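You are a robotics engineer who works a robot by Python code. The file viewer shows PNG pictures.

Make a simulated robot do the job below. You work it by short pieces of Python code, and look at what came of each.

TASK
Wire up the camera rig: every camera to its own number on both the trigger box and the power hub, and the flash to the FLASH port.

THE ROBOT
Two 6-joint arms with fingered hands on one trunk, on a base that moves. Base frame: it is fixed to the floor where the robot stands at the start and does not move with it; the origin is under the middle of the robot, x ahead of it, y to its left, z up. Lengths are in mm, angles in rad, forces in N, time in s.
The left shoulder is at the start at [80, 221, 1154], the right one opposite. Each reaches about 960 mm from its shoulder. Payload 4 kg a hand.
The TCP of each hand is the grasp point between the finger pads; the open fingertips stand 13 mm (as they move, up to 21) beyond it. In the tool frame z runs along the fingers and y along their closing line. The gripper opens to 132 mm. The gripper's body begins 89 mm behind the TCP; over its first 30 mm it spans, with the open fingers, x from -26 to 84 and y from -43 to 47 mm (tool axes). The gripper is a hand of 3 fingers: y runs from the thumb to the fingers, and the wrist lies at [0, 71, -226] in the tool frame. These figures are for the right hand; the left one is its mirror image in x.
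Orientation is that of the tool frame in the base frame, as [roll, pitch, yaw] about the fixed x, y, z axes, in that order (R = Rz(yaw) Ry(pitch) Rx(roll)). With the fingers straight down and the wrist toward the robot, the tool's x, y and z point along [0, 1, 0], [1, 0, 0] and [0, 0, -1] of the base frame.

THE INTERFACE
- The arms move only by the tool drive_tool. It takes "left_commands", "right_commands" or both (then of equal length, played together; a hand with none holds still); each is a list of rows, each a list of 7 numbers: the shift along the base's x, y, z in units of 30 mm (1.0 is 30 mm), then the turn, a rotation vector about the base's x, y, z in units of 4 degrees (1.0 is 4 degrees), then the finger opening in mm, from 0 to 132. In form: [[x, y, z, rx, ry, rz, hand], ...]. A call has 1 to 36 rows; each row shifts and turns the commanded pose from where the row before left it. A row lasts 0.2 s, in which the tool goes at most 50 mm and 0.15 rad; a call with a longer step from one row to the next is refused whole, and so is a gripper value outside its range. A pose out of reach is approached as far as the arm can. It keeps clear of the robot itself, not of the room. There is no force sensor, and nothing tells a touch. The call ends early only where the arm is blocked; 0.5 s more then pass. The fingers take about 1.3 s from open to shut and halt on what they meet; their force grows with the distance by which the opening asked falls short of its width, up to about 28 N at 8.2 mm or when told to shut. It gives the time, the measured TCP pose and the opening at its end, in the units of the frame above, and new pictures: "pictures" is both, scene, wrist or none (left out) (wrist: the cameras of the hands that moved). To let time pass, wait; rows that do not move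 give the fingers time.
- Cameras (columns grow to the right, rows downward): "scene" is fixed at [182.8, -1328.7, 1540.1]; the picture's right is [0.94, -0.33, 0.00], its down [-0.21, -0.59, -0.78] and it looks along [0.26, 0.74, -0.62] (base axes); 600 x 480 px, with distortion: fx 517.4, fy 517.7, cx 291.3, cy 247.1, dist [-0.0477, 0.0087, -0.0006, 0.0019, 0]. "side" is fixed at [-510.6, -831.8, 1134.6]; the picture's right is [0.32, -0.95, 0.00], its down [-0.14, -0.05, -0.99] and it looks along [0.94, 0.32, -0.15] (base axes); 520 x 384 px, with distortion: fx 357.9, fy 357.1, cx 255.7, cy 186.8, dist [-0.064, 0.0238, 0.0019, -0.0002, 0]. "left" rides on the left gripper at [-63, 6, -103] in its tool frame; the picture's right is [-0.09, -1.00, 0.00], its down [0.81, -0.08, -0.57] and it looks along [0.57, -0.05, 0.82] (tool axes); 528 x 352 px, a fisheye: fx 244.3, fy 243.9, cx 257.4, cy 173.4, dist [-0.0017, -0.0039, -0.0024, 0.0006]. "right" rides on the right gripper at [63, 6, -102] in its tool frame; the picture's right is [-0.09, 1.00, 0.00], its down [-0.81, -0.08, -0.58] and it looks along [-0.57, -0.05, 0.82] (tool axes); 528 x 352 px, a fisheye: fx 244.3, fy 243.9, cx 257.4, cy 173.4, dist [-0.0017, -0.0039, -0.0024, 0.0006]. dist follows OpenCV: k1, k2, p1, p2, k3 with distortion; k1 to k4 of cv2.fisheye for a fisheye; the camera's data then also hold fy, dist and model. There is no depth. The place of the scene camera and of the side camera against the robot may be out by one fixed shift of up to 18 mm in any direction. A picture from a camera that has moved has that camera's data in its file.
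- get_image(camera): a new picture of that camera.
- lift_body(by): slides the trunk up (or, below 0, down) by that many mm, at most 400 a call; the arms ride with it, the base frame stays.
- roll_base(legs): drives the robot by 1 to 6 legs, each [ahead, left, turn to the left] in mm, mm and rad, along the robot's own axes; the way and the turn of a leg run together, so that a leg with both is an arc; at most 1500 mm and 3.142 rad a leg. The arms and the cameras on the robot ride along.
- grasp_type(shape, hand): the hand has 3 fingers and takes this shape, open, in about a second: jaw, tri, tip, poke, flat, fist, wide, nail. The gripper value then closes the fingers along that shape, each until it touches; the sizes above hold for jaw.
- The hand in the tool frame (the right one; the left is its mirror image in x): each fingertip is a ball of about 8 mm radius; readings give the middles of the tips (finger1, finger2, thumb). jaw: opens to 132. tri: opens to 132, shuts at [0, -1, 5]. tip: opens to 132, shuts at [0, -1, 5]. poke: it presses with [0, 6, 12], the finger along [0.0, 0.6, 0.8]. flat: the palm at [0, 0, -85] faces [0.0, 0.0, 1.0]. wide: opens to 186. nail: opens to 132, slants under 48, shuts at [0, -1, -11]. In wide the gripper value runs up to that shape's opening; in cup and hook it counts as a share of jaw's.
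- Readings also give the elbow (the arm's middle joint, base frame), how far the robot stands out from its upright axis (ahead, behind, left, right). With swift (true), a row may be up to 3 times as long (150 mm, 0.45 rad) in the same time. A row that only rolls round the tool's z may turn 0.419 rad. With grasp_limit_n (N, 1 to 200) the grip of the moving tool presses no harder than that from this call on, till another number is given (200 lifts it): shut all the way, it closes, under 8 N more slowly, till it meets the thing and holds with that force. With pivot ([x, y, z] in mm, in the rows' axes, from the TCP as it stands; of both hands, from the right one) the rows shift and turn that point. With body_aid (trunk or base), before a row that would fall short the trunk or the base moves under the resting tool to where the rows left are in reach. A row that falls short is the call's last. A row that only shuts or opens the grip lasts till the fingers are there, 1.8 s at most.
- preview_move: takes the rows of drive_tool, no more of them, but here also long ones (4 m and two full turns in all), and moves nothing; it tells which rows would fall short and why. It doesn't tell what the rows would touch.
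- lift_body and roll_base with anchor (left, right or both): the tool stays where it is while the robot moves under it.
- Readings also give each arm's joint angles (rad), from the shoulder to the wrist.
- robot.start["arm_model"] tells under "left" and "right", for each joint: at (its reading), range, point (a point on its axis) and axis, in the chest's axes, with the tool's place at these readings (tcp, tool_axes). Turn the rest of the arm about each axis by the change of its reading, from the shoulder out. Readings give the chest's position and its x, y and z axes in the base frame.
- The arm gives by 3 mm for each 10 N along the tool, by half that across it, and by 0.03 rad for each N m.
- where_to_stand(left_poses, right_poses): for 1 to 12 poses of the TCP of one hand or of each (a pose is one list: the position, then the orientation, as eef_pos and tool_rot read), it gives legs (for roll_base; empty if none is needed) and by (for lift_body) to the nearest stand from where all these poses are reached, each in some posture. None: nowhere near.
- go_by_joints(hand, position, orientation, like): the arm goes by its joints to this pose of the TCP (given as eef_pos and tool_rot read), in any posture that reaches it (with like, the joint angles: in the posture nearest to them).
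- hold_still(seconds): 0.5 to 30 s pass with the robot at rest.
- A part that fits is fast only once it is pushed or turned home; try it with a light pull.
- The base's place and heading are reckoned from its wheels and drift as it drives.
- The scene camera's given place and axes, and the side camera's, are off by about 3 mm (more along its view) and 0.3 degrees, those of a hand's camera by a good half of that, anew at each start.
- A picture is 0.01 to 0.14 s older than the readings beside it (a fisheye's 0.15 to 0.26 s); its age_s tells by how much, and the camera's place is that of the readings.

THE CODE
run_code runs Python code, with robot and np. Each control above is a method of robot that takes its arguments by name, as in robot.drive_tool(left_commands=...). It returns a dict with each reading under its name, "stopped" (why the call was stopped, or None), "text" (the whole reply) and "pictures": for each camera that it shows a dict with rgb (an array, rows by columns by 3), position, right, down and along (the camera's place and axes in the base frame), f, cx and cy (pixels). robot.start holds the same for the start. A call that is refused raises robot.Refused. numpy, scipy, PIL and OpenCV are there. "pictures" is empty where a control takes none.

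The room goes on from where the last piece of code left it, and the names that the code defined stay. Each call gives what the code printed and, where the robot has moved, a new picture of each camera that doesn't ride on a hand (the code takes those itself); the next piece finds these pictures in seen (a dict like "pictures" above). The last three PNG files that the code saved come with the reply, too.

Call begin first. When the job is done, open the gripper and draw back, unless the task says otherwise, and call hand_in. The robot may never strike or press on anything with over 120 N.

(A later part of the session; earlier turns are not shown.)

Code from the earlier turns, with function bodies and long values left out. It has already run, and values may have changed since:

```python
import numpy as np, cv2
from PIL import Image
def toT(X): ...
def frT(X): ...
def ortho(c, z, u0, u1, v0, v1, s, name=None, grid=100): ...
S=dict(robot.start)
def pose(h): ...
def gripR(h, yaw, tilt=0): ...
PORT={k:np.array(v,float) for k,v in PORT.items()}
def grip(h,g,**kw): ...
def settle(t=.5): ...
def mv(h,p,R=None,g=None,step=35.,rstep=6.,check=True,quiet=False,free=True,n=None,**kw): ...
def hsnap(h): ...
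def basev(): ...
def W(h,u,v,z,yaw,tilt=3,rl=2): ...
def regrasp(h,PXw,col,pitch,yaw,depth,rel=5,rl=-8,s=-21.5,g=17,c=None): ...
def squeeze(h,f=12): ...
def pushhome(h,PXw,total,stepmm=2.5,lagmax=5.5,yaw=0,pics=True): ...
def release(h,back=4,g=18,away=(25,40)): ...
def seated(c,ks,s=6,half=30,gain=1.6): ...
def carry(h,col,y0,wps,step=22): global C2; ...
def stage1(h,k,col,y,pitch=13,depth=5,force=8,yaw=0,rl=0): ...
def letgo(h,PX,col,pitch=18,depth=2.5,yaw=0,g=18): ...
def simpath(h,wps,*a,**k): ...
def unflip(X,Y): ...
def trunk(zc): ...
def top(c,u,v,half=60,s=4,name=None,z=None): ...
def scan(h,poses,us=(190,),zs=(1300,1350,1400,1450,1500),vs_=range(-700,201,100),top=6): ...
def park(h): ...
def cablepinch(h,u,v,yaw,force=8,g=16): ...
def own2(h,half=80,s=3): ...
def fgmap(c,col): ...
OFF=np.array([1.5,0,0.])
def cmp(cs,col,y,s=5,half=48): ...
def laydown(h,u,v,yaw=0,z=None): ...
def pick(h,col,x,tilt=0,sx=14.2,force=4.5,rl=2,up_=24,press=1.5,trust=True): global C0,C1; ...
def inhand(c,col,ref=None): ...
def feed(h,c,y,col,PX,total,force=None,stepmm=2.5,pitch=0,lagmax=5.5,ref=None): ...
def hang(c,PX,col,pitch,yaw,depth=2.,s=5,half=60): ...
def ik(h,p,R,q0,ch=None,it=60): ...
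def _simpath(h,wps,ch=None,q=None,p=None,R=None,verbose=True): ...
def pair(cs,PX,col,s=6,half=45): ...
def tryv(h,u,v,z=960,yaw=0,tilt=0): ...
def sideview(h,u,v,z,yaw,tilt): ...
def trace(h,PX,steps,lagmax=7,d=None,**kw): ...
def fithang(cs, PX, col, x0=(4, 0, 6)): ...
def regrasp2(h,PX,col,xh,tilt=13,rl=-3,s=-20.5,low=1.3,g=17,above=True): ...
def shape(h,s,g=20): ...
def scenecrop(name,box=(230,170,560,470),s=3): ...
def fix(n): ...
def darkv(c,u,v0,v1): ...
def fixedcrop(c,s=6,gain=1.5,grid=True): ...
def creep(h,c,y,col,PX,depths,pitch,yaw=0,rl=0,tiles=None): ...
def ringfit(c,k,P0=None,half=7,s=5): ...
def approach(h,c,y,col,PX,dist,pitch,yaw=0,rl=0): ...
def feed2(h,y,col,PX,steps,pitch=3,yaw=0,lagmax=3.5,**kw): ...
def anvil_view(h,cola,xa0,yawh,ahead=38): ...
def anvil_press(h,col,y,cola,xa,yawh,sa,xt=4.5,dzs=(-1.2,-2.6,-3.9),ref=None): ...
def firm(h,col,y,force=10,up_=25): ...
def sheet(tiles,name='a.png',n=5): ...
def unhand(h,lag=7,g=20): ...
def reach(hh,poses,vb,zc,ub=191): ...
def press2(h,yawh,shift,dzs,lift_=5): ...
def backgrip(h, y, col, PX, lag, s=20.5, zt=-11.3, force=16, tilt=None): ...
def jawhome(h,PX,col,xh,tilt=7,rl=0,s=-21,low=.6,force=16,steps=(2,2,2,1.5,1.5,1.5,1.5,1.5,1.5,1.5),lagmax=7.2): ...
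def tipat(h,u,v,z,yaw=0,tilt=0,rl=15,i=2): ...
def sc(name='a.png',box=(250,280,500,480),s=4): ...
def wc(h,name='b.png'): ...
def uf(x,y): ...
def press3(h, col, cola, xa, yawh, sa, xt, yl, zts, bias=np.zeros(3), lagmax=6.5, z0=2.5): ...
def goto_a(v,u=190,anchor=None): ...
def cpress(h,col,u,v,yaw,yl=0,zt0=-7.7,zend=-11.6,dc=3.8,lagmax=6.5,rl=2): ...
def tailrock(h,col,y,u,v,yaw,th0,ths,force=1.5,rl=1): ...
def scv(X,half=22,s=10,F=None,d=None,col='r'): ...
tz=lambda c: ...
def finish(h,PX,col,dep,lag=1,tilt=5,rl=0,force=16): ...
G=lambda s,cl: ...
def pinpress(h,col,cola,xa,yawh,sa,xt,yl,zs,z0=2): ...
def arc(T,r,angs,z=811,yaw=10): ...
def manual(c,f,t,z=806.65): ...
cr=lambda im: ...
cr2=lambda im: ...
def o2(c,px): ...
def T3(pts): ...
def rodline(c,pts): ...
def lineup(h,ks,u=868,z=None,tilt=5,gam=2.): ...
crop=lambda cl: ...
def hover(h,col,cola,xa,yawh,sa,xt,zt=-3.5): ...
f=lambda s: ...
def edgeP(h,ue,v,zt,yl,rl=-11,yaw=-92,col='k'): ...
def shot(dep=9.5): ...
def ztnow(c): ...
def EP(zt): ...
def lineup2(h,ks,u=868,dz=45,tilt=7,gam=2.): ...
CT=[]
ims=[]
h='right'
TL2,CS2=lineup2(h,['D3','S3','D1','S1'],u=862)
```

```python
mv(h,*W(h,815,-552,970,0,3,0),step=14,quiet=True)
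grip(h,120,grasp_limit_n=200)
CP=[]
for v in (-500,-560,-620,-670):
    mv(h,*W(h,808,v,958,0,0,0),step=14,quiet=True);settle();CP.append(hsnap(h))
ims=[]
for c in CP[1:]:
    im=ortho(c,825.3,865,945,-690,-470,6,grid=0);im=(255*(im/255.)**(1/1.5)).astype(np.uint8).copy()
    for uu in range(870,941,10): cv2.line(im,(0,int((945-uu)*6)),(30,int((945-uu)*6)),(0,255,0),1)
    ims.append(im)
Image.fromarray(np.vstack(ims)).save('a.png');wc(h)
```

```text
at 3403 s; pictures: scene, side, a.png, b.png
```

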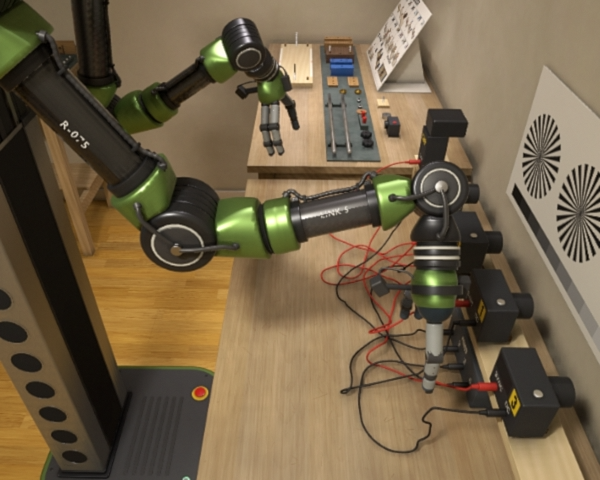

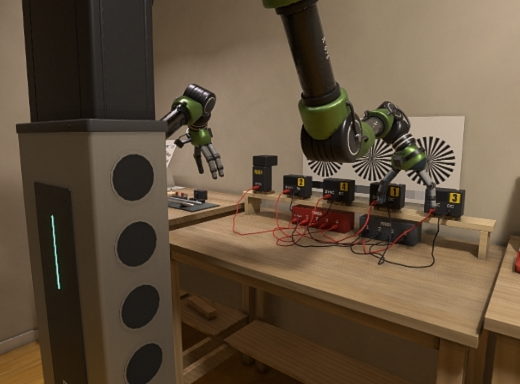

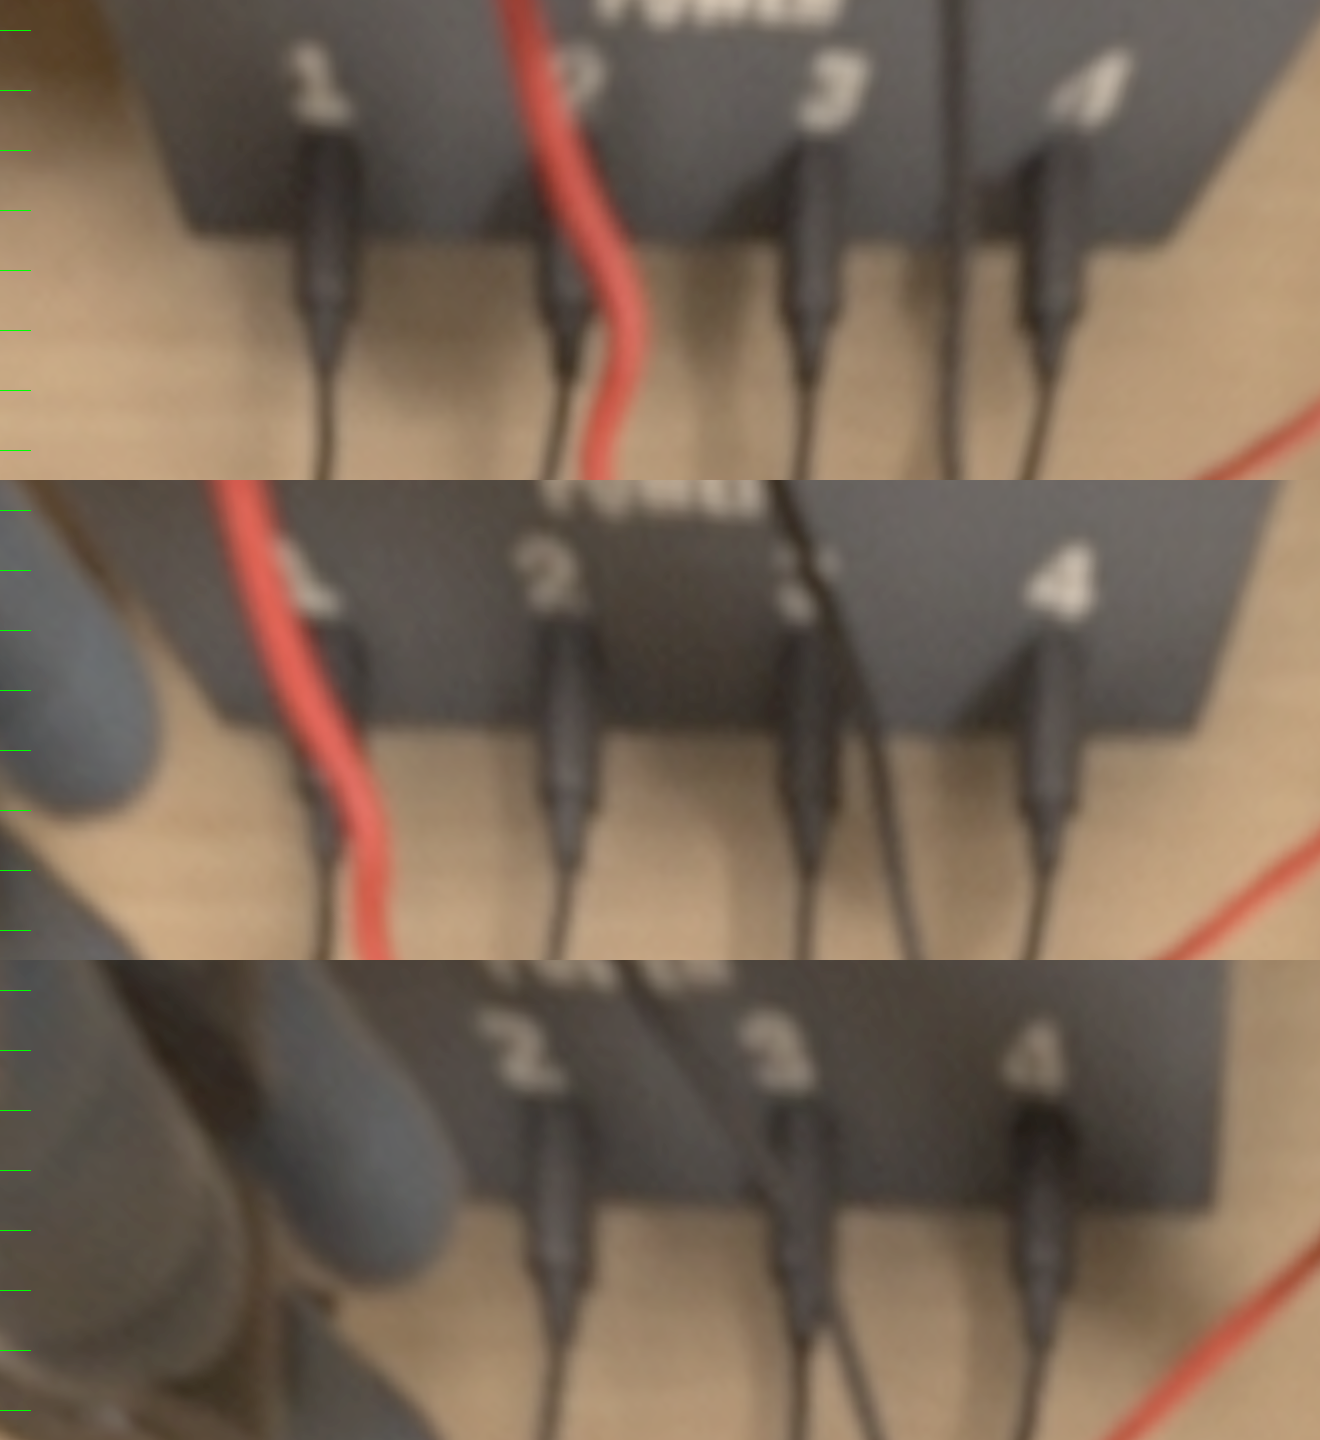

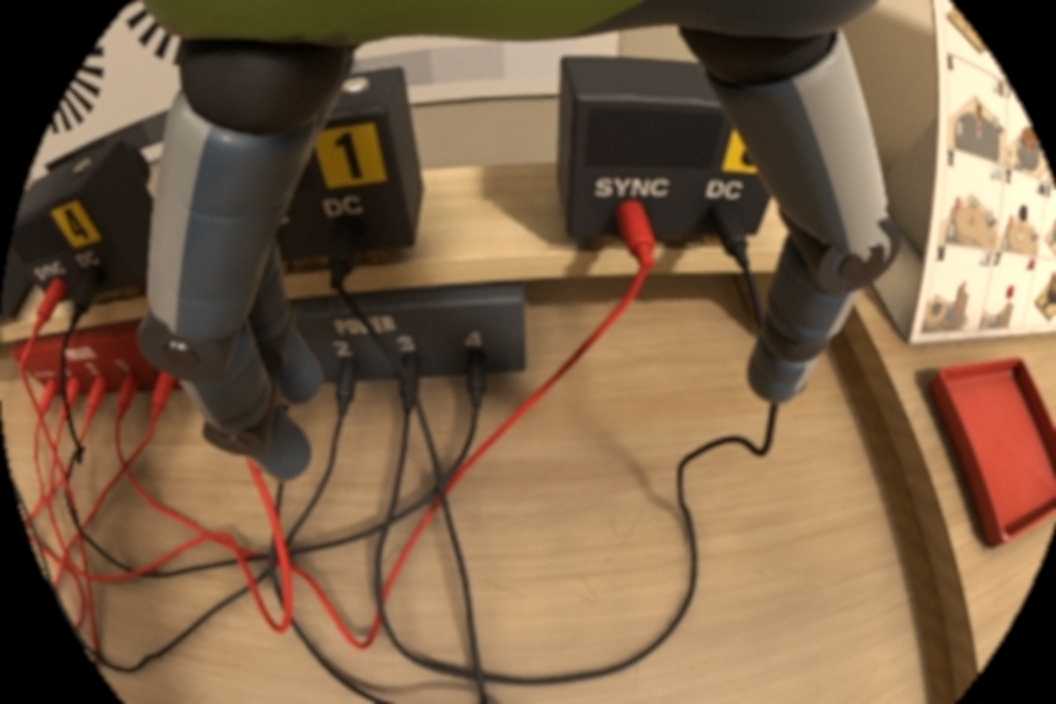

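```python
OV=[]
for i,v in enumerate((-600,-470)):
    mv(h,*W(h,745,v,965,0,0,0),step=18,quiet=True);settle();c=hsnap(h);OV.append(c)
    Image.fromarray(cv2.resize(c['rgb'][::-1,::-1],None,fx=3,fy=3,interpolation=cv2.INTER_CUBIC)).save('o%d.png'%i)
```

```text
Traceback (most recent call last):
  File "code527", line 3, in <module>
    mv(h,*W(h,745,v,965,0,0,0),step=18,quiet=True);settle();c=hsnap(h);OV.append(c)
    ~~^^^^^^^^^^^^^^^^^^^^^^^^^^^^^^^^^^^^^^^^^^^^
  File "code26", line 12, in mv
    if e>0.01: raise Exception('unreachable %s margin %.2f err %.3f q %s'%(h,w,e,q[JI]))
               ^^^^^^^^^^^^^^^^^^^^^^^^^^^^^^^^^^^^^^^^^^^^^^^^^^^^^^^^^^^^^^^^^^^^^^^^^
Exception: unreachable right margin 0.00 err 0.060 q [-0.42  0.39  1.46 -0.72 -2.01 -1.43]
at 3405 s; pictures: scene, side, o0.png
```

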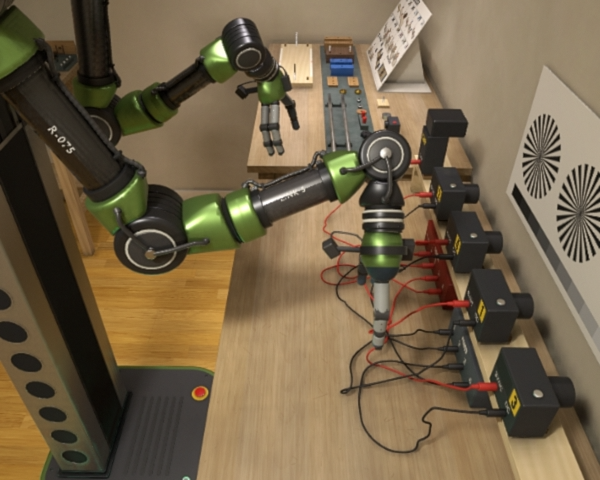

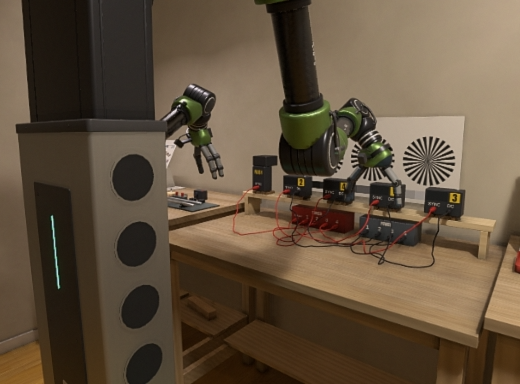

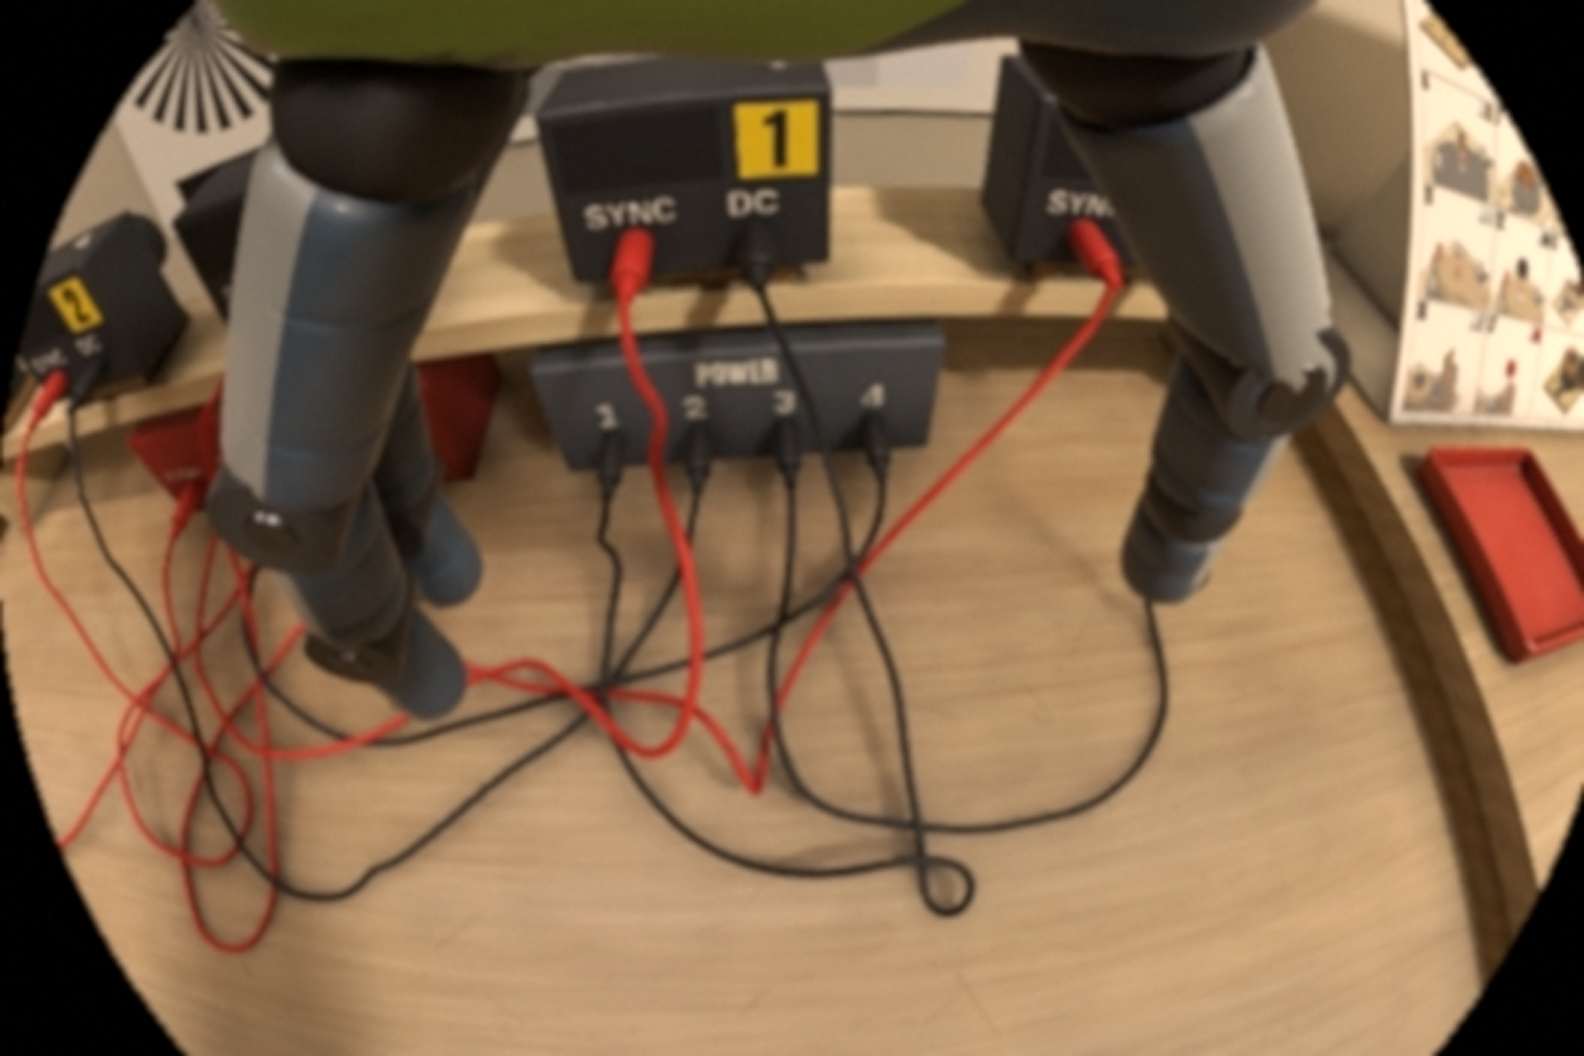

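```python
mv(h,*W(h,765,-480,950,0,5,0),step=18,quiet=True);settle();c=hsnap(h)
Image.fromarray(cv2.resize(c['rgb'][::-1,::-1],None,fx=3,fy=3,interpolation=cv2.INTER_CUBIC)).save('o1.png')
mv(h,*W(h,720,-620,1000,10,12,0),step=20,quiet=True)
mv(h,frT([598,-762,1050]),gripR(h,20,15),quiet=True)
h='left'
mv(h,*W(h,755,-300,950,0,4,0),step=20,quiet=True);grip(h,132,grasp_limit_n=200);settle();c=hsnap(h)
Image.fromarray(cv2.resize(c['rgb'][::-1,::-1],None,fx=3,fy=3,interpolation=cv2.INTER_CUBIC)).save('o2.png')
```

```text
at 3417 s; pictures: scene, side, o1.png, o2.png
```

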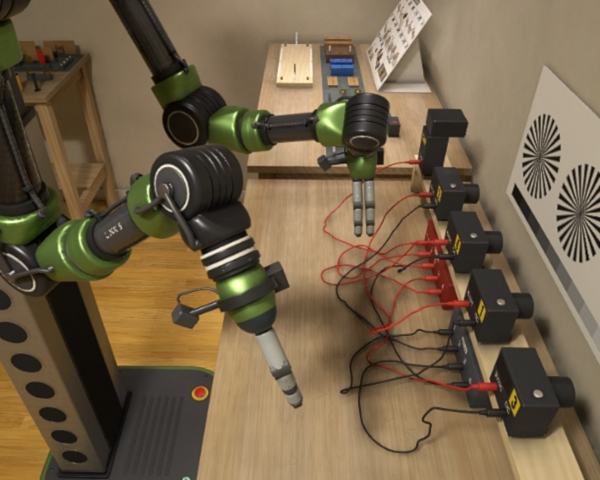

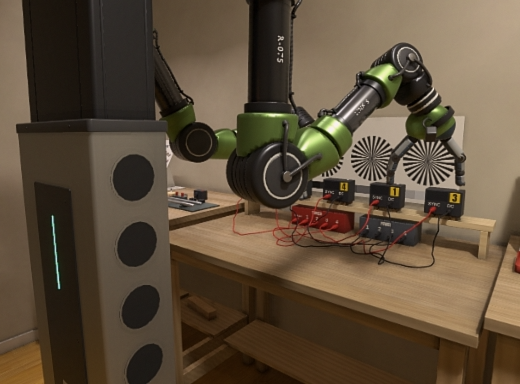

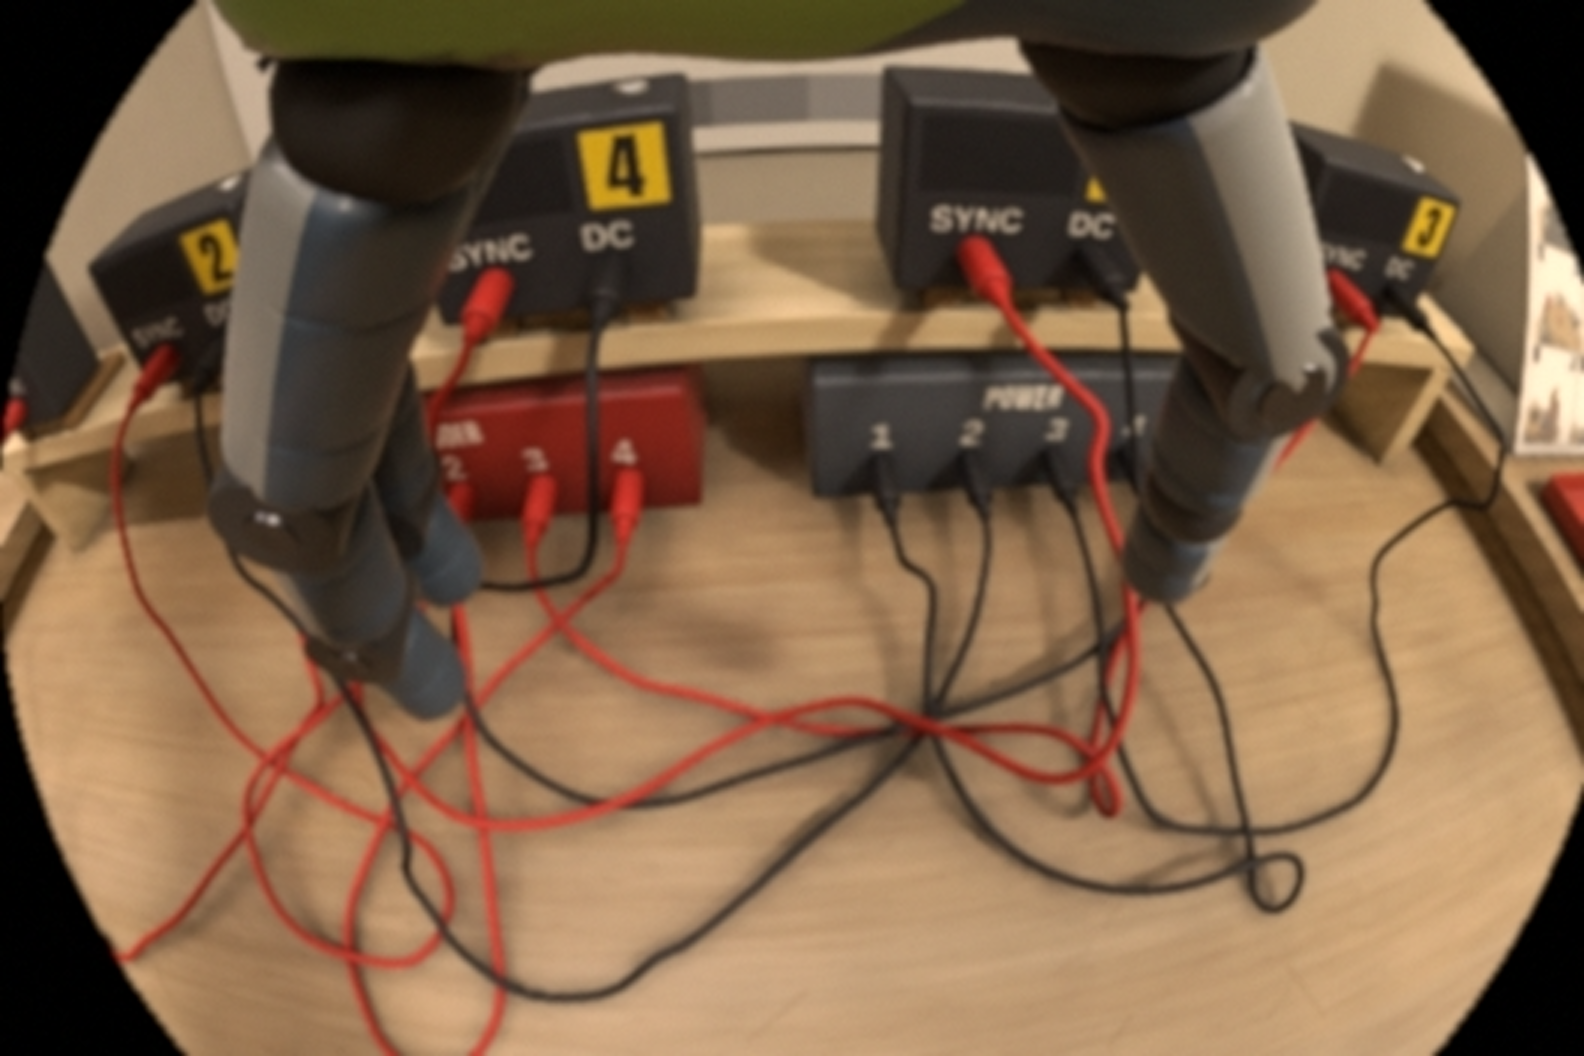

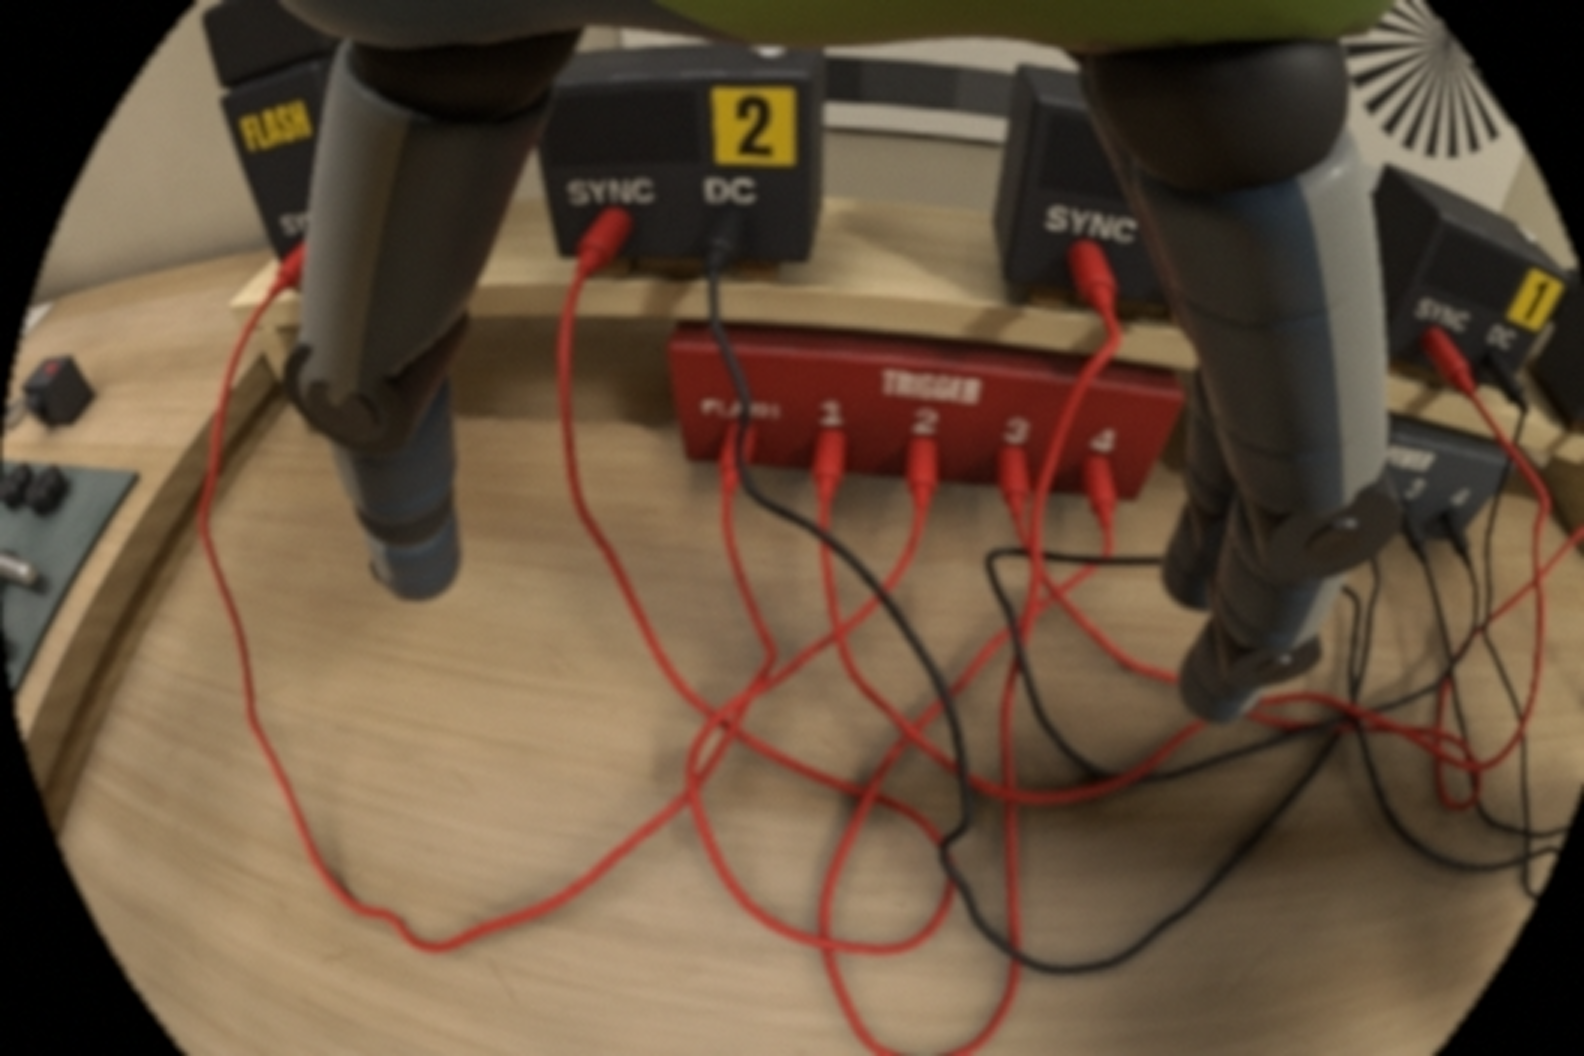

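```python
mv('left',*W('left',690,-230,990,-10,10,0),step=20,quiet=True)
mv('left',frT([560,-110,1050]),gripR('left',-20,15),quiet=True)
grip('left',132,grasp_limit_n=200);grip('right',132,grasp_limit_n=200)
mv('right',frT([545,-762,1055]),gripR('right',20,15),quiet=True)
settle(4)
s1=fix('scene');s2=fix('side')
a0=robot.start['pictures']['scene']['rgb'];b0=robot.start['pictures']['side']['rgb']
up=lambda im,s:cv2.resize(im,None,fx=s,fy=s,interpolation=cv2.INTER_CUBIC)
Image.fromarray(np.hstack([up(a0[0:480,230:600],2.2),up(s1['rgb'][0:480,230:600],2.2)])).save('a.png')
Image.fromarray(np.vstack([up(b0[100:330,160:520],3),up(s2['rgb'][100:330,160:520],3)])).save('c.png')
print(toT(pose('left')[0]),toT(pose('right')[0]),S['left_finger_gap'],S['right_finger_gap'])
```

```text
[ 559.81 -111.46 1048.8 ] [ 545.2  -762.11 1055.9 ] 131.3 130.7
at 3426 s; pictures: scene, side, a.png, c.png
```

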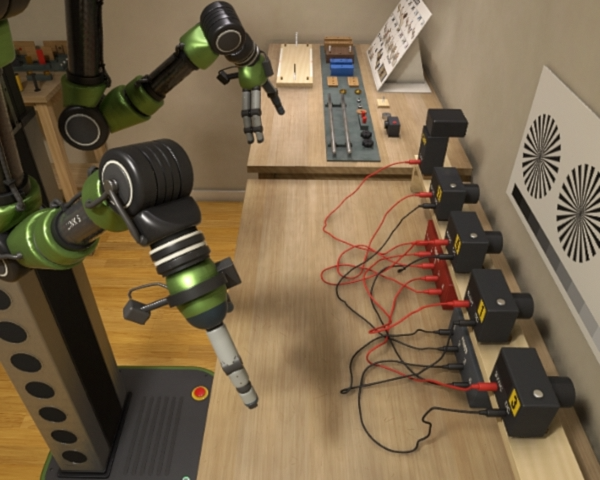

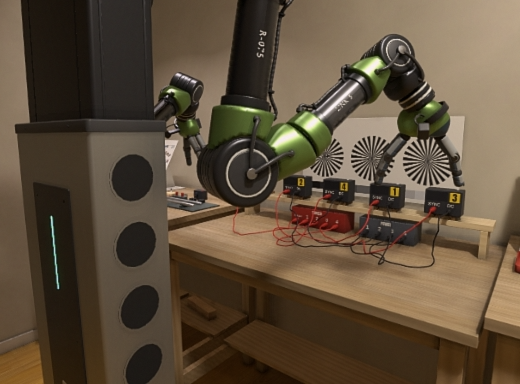

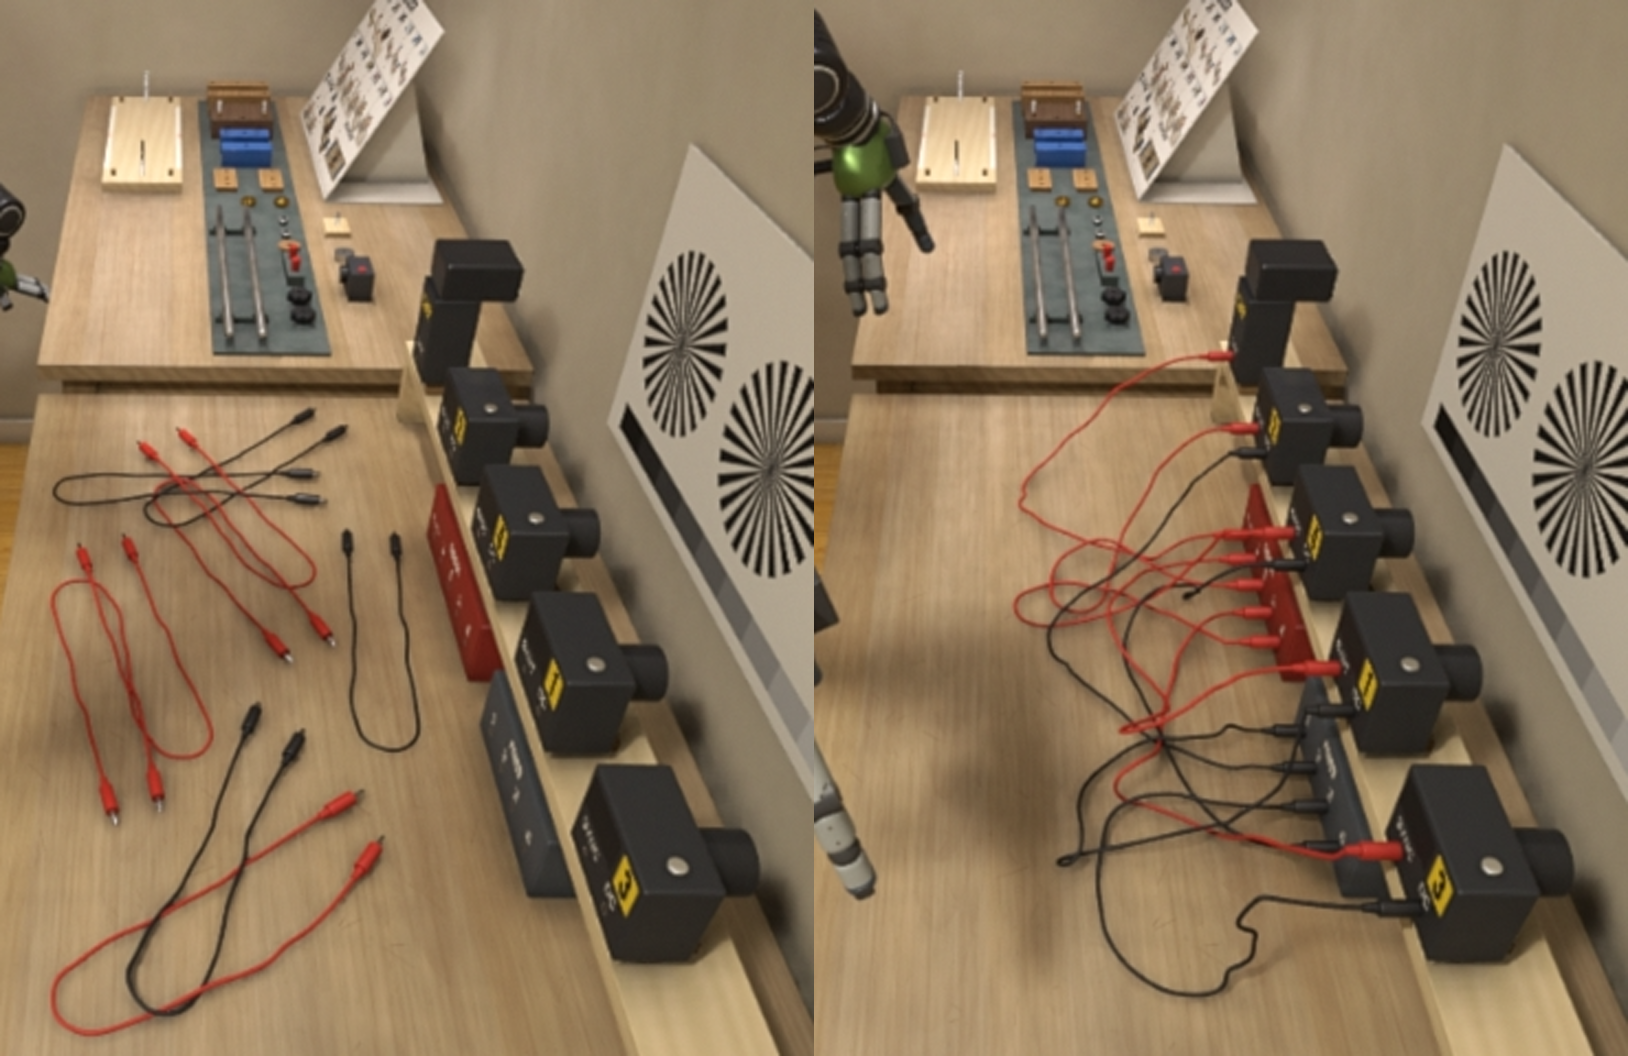

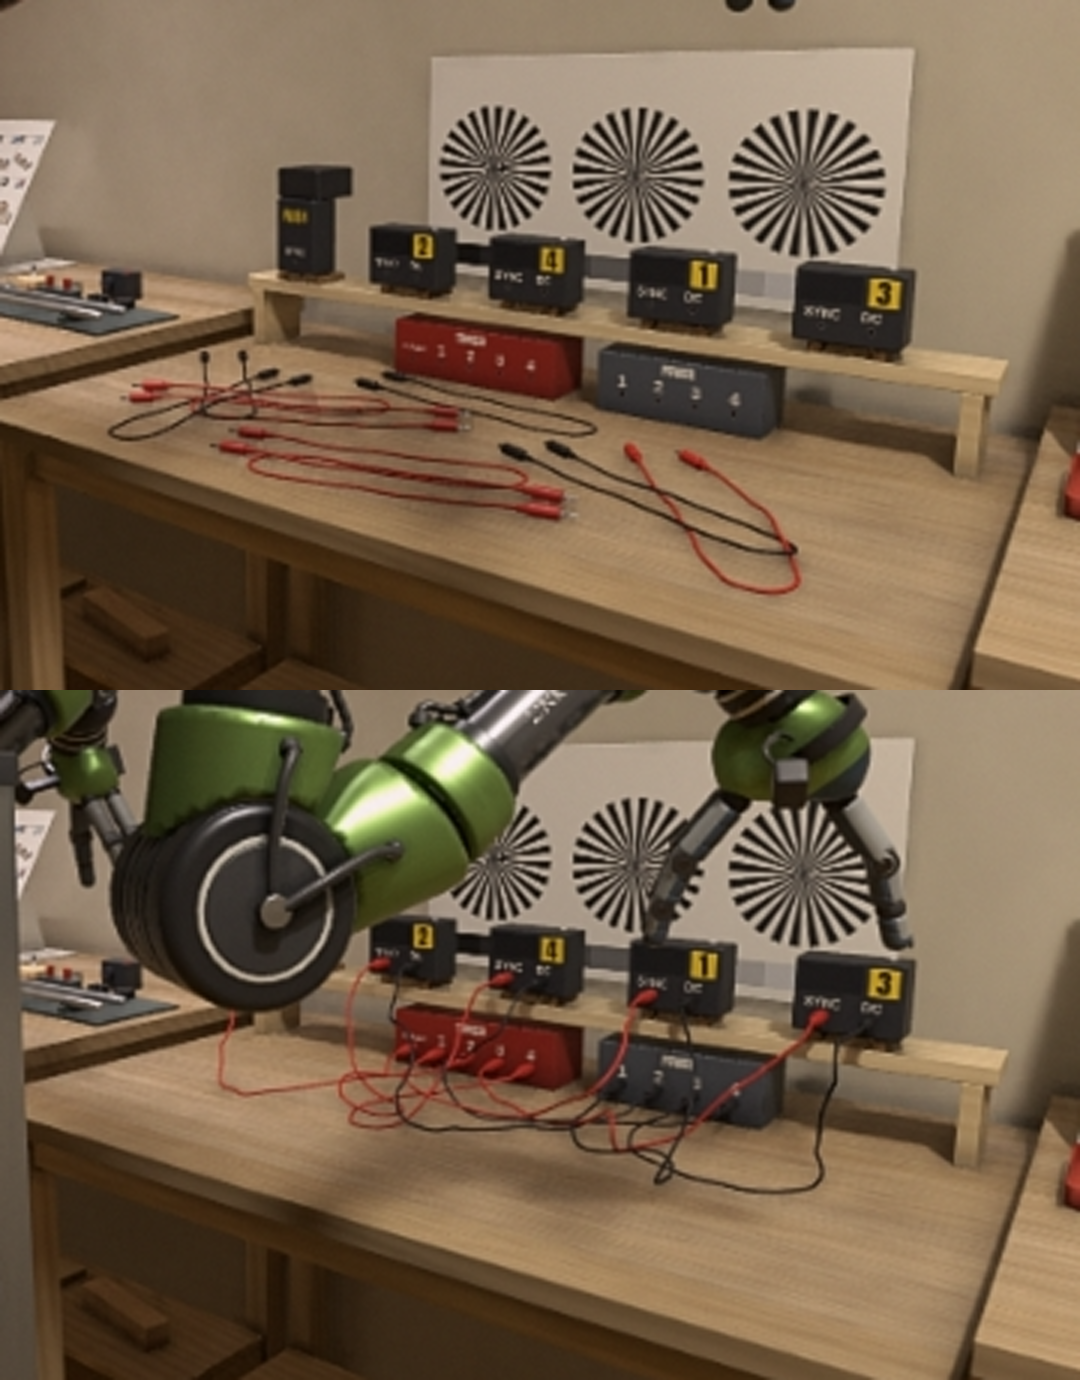

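Request:
hand_in()

```text
Handed in.
```

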